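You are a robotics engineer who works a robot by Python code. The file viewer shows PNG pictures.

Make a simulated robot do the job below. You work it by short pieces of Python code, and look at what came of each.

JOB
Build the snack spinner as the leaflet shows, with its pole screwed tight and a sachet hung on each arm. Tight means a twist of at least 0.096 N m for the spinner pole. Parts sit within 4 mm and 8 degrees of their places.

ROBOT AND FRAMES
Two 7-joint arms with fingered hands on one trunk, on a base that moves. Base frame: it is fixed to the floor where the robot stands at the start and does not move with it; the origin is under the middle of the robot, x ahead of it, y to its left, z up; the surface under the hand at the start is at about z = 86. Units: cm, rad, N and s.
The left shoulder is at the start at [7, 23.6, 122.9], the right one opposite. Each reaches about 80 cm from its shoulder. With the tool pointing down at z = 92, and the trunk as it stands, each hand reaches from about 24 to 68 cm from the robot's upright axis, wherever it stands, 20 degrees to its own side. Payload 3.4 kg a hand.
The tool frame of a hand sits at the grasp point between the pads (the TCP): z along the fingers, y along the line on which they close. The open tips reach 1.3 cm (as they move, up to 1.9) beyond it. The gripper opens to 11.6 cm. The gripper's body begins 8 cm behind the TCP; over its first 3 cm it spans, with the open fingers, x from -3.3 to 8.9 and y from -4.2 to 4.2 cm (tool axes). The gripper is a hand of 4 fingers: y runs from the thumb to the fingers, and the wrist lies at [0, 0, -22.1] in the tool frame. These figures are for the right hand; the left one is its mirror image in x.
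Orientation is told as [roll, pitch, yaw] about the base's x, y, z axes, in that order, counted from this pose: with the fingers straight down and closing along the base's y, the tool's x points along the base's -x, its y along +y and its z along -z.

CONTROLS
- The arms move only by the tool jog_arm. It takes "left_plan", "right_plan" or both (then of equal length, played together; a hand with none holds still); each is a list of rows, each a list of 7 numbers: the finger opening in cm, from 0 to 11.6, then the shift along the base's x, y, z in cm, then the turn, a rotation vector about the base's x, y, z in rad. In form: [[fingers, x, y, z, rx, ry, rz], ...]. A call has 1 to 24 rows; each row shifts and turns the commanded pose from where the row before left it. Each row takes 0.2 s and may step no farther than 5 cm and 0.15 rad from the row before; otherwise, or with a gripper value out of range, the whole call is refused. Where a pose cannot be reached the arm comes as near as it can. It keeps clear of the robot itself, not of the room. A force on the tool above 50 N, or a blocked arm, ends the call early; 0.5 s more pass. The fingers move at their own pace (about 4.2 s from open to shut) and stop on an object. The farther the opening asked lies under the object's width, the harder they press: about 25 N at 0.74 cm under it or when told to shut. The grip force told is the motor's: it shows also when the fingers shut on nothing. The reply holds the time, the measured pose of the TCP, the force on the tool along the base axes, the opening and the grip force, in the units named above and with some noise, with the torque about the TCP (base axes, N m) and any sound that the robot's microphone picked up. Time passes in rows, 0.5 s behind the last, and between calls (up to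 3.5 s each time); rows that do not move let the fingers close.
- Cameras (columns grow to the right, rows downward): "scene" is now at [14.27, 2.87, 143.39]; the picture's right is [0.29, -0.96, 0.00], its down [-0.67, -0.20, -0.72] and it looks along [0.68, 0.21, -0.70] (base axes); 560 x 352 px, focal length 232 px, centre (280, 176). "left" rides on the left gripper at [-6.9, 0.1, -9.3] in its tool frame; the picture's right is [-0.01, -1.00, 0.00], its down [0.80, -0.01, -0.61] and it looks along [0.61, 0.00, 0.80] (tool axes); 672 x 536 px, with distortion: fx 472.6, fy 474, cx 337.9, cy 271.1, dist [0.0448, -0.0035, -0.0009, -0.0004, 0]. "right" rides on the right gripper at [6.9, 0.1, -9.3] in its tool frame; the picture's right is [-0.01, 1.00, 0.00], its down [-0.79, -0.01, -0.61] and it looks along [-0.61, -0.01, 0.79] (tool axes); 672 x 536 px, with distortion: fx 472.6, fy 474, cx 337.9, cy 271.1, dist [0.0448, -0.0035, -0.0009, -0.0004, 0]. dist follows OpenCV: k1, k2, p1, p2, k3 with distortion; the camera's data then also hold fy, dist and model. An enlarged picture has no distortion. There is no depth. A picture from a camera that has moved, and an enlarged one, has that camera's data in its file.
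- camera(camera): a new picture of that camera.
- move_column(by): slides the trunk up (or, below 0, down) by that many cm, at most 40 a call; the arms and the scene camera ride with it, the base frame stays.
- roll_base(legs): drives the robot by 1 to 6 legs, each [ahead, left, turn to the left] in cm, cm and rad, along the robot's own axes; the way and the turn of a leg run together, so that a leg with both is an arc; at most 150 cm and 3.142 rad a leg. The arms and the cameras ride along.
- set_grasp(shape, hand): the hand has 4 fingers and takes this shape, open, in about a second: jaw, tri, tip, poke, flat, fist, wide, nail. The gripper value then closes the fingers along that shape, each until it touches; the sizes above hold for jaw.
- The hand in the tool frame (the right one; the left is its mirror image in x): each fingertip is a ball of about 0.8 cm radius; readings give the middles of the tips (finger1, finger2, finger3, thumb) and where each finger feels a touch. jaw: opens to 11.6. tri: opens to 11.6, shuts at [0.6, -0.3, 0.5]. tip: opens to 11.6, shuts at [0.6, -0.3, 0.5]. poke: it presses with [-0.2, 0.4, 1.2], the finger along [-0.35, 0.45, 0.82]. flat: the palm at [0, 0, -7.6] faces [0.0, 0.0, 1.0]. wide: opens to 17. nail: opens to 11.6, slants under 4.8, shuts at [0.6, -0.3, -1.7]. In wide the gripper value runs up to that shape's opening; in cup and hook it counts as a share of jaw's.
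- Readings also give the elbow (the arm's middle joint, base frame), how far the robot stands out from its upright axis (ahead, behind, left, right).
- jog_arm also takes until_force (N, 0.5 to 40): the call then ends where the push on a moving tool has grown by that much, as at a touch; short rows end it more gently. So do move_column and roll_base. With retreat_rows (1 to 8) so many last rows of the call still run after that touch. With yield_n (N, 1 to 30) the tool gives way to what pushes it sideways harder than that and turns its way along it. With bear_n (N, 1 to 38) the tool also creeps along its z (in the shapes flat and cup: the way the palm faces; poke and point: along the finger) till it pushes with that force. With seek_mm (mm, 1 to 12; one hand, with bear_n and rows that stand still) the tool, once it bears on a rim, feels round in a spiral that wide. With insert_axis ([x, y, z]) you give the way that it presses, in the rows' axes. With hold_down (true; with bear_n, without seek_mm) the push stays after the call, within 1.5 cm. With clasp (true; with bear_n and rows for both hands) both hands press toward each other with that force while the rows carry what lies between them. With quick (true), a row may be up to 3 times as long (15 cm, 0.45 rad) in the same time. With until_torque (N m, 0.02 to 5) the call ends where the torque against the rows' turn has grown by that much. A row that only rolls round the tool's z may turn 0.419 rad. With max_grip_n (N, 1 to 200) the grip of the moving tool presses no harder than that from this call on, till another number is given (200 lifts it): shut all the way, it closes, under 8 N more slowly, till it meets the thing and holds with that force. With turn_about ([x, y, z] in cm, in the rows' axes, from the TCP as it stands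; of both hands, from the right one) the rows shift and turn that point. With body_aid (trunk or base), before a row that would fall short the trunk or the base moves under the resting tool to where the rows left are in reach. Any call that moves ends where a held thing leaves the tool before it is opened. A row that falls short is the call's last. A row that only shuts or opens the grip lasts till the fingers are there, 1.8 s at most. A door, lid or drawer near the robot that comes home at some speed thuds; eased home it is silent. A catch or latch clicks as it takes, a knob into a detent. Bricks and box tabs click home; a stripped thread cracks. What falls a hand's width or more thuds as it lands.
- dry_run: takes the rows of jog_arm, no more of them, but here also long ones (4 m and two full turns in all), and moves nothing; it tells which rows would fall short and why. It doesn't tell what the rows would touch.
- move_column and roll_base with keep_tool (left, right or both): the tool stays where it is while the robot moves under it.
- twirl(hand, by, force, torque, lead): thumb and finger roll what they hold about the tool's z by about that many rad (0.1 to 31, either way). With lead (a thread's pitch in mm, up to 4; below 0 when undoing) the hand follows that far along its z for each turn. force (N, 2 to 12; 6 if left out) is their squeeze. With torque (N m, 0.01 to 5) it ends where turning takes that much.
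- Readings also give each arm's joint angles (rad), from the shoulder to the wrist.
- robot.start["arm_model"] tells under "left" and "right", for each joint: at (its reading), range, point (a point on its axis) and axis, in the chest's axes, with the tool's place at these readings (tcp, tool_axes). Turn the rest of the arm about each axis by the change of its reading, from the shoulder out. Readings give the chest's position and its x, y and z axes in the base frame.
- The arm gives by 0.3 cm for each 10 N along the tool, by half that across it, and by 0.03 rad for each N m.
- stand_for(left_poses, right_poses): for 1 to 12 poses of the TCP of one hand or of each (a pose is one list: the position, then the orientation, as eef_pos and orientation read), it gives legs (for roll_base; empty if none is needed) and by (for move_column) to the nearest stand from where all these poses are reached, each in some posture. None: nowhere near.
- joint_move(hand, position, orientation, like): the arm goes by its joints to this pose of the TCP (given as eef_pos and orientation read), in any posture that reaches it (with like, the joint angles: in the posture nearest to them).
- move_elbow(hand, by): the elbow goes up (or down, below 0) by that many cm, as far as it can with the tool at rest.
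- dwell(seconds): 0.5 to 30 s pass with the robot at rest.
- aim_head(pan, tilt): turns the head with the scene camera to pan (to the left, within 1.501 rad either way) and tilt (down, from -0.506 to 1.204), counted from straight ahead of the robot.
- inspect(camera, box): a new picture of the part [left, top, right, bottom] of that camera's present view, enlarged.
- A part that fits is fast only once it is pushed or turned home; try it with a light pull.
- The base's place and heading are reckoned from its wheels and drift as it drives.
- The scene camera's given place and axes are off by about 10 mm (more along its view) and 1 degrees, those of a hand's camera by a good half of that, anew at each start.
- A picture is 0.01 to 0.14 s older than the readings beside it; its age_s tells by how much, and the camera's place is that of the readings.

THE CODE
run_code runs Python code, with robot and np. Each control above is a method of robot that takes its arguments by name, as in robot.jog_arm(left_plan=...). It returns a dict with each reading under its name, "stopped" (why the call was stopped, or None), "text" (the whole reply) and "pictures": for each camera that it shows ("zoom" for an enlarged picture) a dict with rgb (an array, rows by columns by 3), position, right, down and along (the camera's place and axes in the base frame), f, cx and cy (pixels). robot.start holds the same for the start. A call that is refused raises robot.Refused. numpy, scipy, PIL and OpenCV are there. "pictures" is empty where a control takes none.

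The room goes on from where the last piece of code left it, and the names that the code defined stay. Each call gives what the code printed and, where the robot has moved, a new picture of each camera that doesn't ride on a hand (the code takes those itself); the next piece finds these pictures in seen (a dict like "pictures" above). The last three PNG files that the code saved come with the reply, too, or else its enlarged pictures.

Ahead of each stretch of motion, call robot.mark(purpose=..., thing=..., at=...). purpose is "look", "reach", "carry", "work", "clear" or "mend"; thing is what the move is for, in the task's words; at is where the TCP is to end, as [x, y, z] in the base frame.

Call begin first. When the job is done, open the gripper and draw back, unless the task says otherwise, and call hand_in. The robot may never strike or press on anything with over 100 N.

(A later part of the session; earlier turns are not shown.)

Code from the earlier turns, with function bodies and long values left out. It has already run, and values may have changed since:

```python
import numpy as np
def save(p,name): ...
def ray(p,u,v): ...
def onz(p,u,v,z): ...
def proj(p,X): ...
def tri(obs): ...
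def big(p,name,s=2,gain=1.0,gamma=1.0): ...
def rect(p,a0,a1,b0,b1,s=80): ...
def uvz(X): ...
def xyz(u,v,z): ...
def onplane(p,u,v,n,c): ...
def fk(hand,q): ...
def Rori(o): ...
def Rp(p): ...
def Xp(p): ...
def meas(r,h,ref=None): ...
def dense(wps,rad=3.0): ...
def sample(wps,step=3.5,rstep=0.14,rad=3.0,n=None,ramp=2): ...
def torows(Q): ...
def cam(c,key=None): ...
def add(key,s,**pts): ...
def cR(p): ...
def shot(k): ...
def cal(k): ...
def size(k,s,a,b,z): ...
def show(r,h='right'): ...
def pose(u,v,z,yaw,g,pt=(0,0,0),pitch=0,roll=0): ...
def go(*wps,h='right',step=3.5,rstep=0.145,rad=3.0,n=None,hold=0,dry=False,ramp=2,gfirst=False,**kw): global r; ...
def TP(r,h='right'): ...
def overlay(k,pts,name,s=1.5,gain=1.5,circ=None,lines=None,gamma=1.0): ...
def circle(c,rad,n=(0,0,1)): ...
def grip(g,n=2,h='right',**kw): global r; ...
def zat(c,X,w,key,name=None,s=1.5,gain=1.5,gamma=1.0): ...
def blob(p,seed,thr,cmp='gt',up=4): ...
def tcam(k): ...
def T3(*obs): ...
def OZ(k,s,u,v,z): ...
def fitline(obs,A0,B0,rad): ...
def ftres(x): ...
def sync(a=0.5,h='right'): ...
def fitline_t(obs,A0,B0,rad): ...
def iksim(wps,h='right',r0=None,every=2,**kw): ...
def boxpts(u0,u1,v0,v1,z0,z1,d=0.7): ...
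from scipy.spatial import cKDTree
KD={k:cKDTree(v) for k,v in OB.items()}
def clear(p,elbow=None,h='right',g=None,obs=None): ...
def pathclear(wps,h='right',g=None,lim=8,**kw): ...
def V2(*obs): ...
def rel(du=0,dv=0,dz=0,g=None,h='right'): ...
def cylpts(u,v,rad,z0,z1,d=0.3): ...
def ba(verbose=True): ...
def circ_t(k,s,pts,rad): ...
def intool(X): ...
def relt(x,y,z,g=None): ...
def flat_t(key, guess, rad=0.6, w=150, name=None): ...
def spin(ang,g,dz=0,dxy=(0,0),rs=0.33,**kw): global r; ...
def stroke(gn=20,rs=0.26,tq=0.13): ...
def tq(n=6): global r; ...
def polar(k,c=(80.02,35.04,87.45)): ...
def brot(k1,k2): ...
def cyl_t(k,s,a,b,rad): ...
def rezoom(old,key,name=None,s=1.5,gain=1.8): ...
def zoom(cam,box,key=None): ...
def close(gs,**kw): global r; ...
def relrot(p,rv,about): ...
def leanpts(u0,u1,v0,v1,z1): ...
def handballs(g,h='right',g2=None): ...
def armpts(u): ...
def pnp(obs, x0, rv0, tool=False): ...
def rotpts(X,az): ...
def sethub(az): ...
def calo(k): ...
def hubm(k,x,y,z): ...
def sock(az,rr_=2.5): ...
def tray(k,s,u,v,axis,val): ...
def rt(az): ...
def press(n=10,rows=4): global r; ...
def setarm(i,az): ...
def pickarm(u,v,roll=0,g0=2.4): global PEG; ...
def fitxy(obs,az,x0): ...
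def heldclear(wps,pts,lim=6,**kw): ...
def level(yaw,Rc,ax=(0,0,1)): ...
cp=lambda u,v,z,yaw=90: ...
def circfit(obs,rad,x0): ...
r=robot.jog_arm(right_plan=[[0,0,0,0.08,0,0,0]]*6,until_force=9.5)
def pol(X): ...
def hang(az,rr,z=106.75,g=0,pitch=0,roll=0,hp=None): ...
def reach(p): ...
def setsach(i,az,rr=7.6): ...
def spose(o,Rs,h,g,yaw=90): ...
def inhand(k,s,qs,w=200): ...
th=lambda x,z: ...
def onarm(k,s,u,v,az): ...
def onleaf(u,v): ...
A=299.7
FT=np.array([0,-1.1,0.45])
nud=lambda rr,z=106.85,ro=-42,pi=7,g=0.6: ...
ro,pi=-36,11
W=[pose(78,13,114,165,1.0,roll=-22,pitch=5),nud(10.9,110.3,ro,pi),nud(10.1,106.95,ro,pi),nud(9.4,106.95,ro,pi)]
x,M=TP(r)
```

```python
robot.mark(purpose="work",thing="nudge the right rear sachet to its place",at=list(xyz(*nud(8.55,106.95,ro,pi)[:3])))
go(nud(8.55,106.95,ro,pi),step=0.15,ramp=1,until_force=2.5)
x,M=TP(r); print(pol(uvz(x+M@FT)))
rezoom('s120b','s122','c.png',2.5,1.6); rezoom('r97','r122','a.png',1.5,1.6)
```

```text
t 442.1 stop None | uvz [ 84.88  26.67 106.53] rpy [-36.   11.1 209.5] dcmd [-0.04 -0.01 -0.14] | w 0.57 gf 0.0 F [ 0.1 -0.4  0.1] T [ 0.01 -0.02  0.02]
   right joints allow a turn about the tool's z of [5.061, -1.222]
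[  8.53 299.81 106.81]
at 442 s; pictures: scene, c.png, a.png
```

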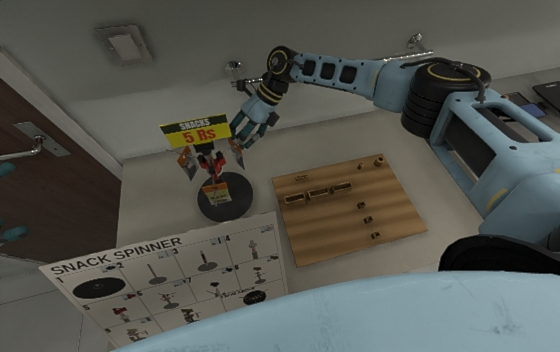

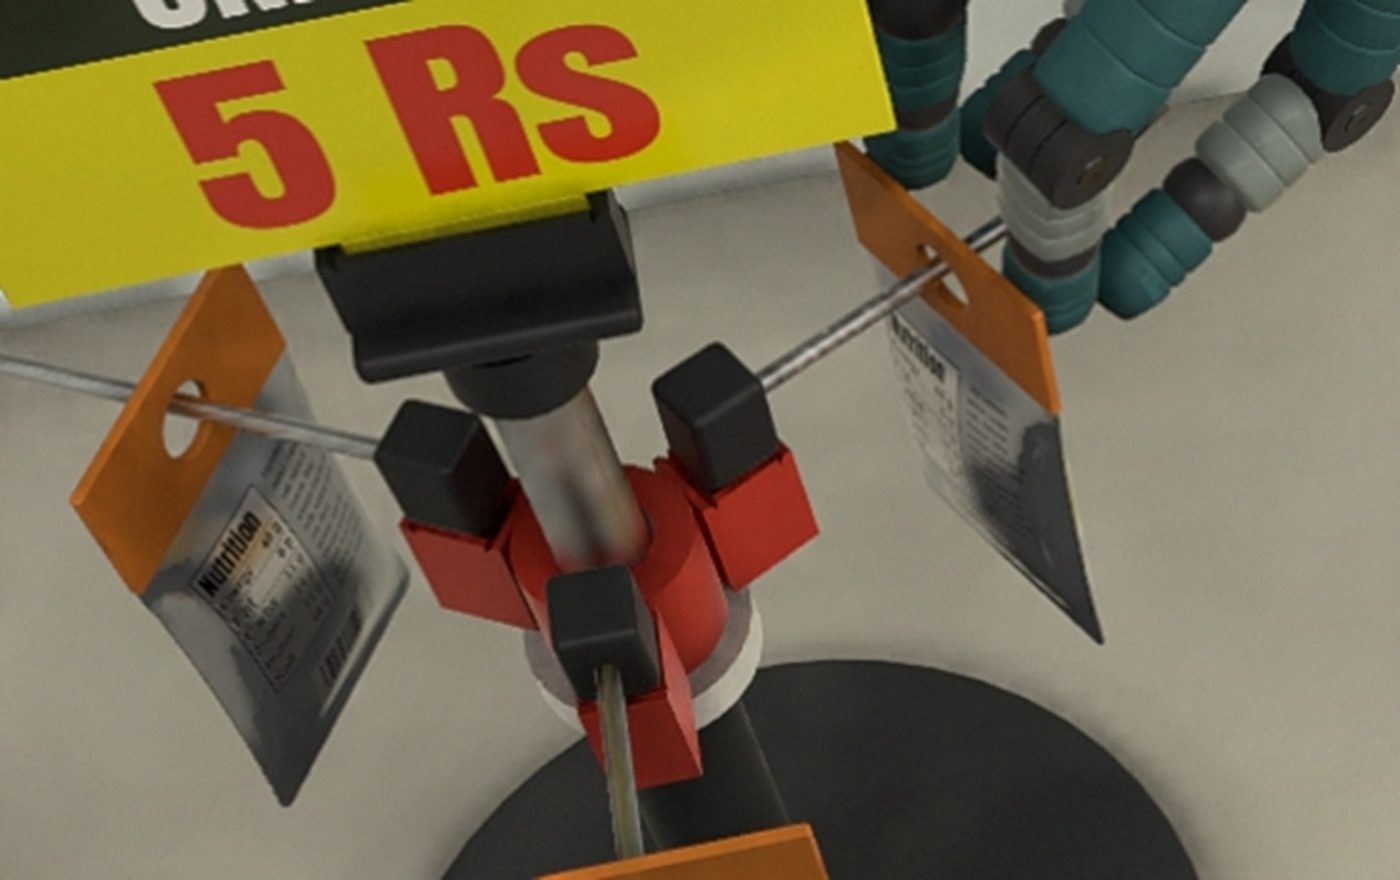

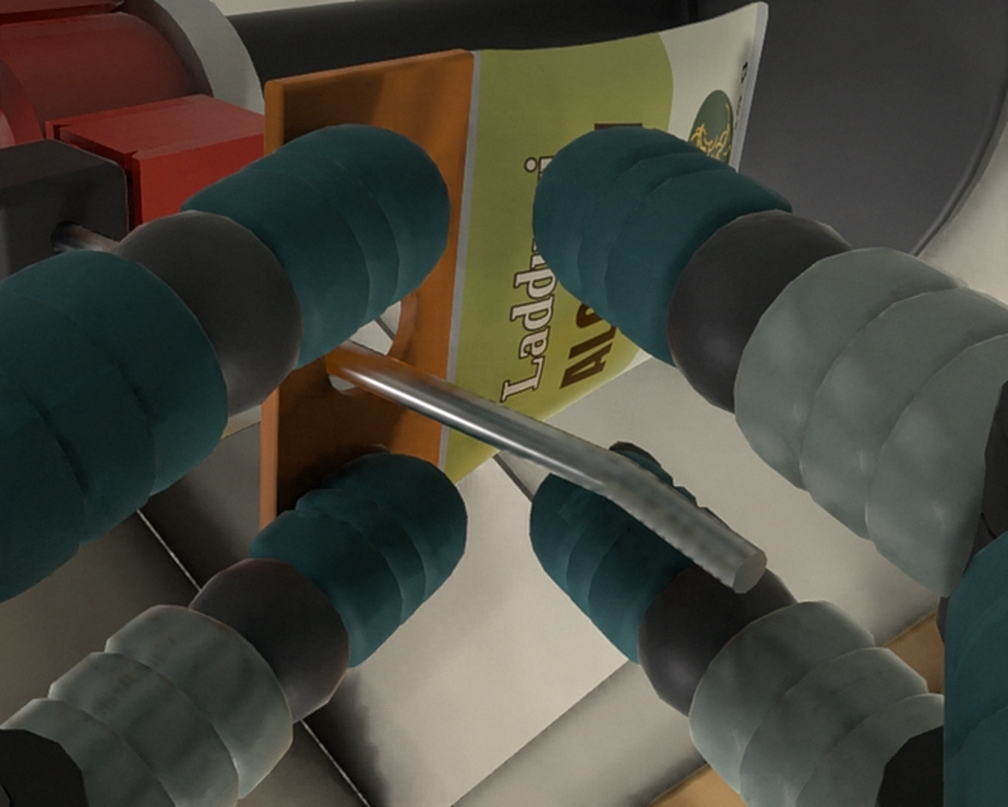

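```python
END=pose(72,6,116,165,6.0,roll=-10,pitch=3)
robot.mark(purpose="clear",thing="snack spinner",at=list(xyz(*END[:3])))
W=[nud(10.0,107.0,ro,pi),nud(10.9,110.5,ro,pi),pose(81,18,113.5,190,1.5,roll=-26,pitch=8),END]
pathclear(W,lim=5,rad=0.8,step=0.5)
go(*W,rad=0.8,step=2.5,ramp=4)
zat('scene',(78,34,106.5),125,'s123','a.png',2.5,1.6); rezoom('l118','l123','b.png',1.5,1.8); rezoom('s120b','s123b','c.png',2.5,1.6)
```

```text
{'rail': (1.8, 4), 'hub': (4.5, 0), 'w1': (0.6, 5), 'sign': (3.0, 0), 'hs1': (-0.3, 0)} 61
t 445.7 stop None | uvz [ 72.     6.12 115.97] rpy [-10.3   3.2 165.1] dcmd [-0.    0.12 -0.03] | w 5.94 gf 0.1 F [-0.4 -0.1  0.7] T [0.02 0.02 0.01]
   right joints allow a turn about the tool's z of [3.316, -2.618]
at 446 s; pictures: scene, a.png, b.png, c.png
```

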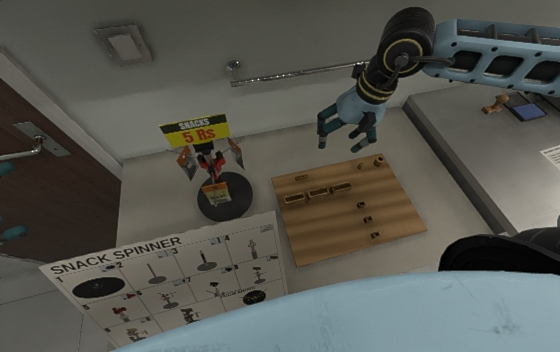

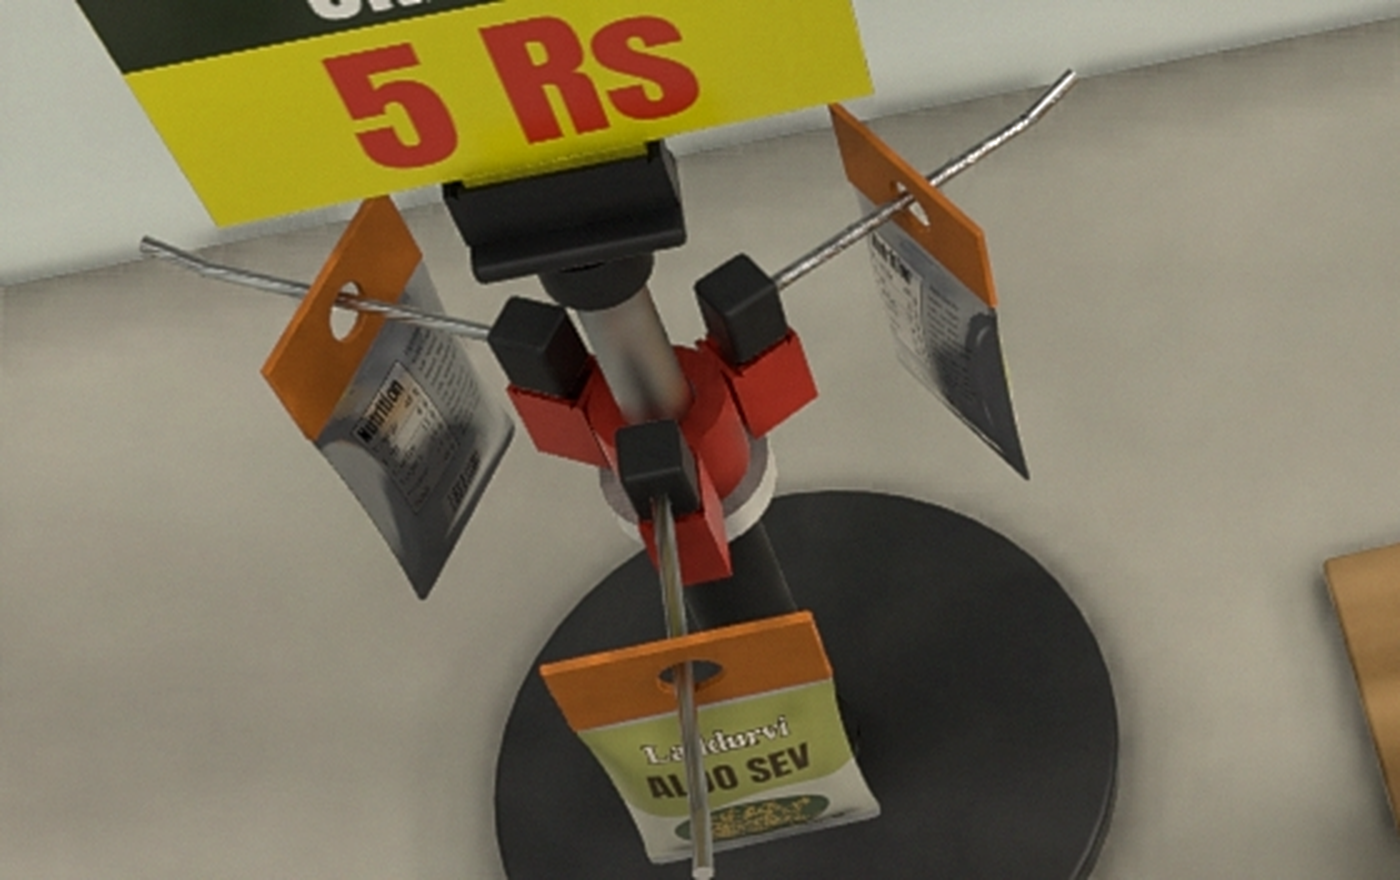

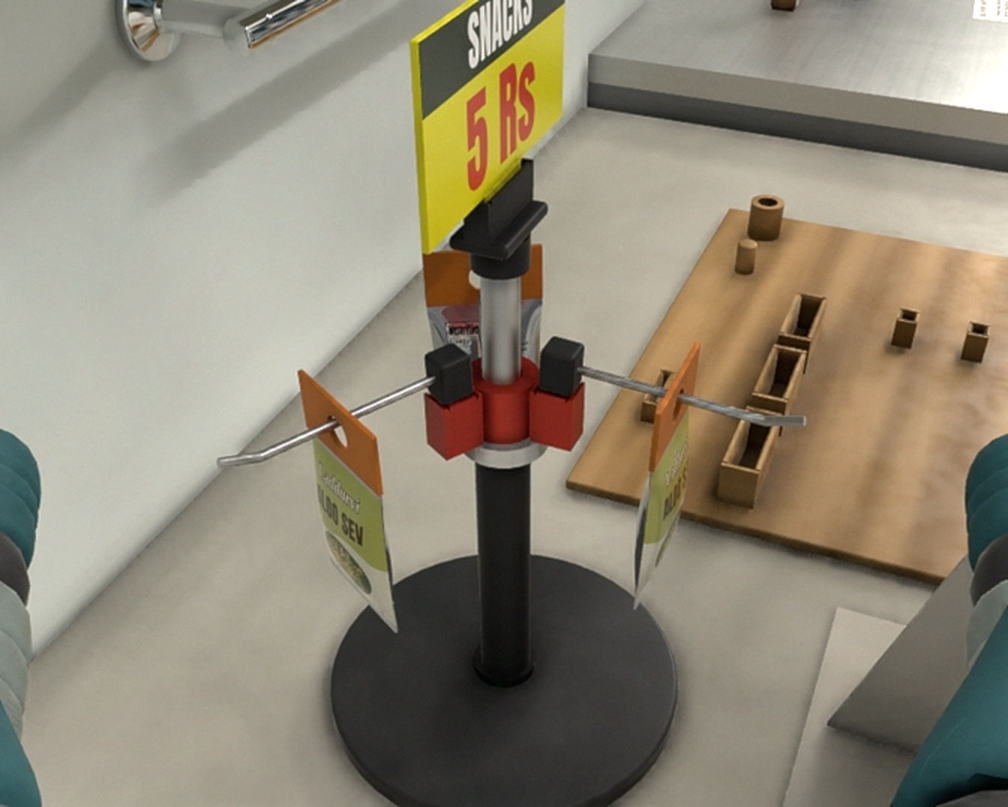

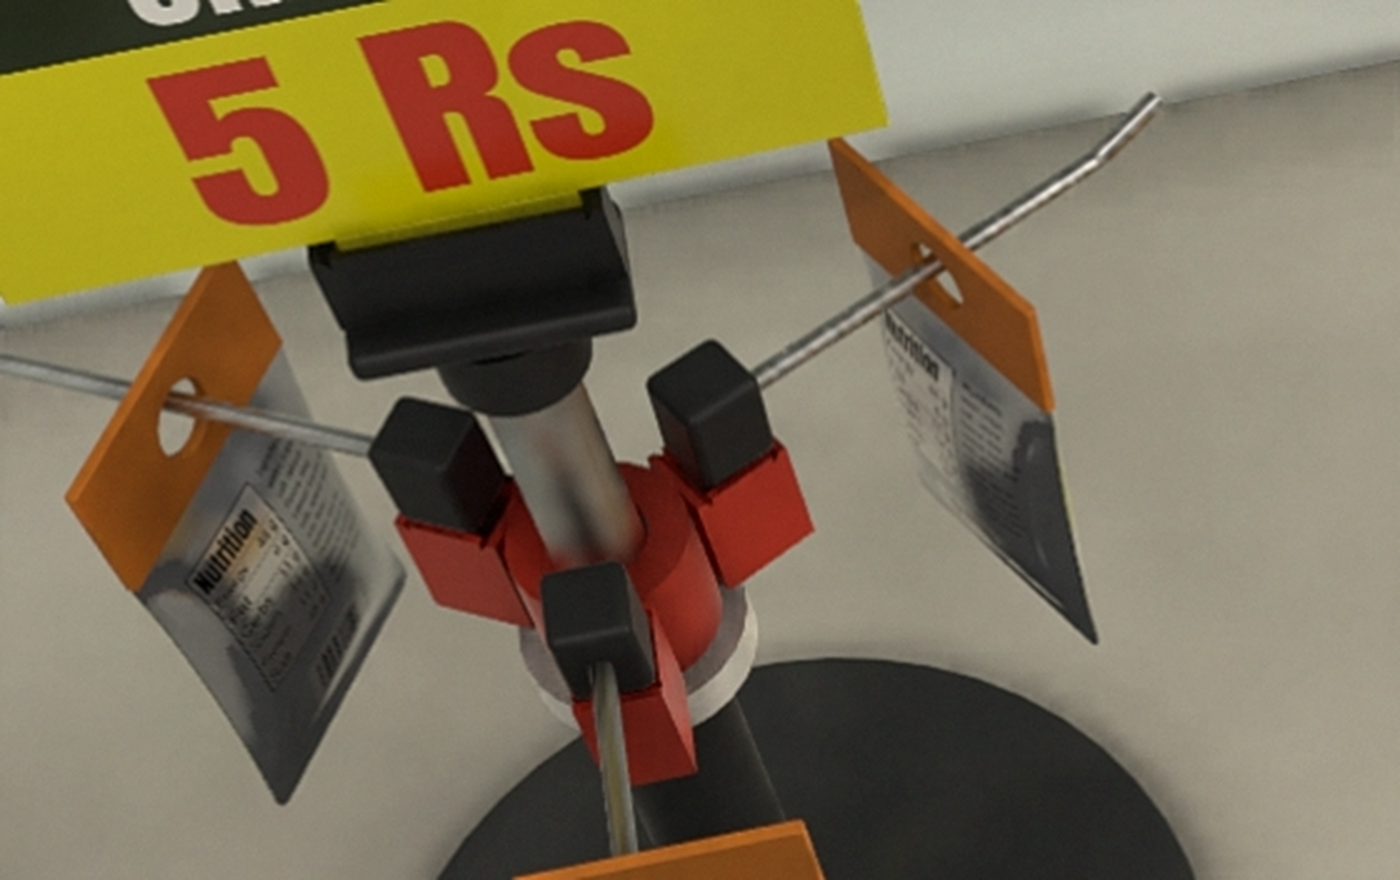

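Request:
hand_in()

```text
Handed in.
```

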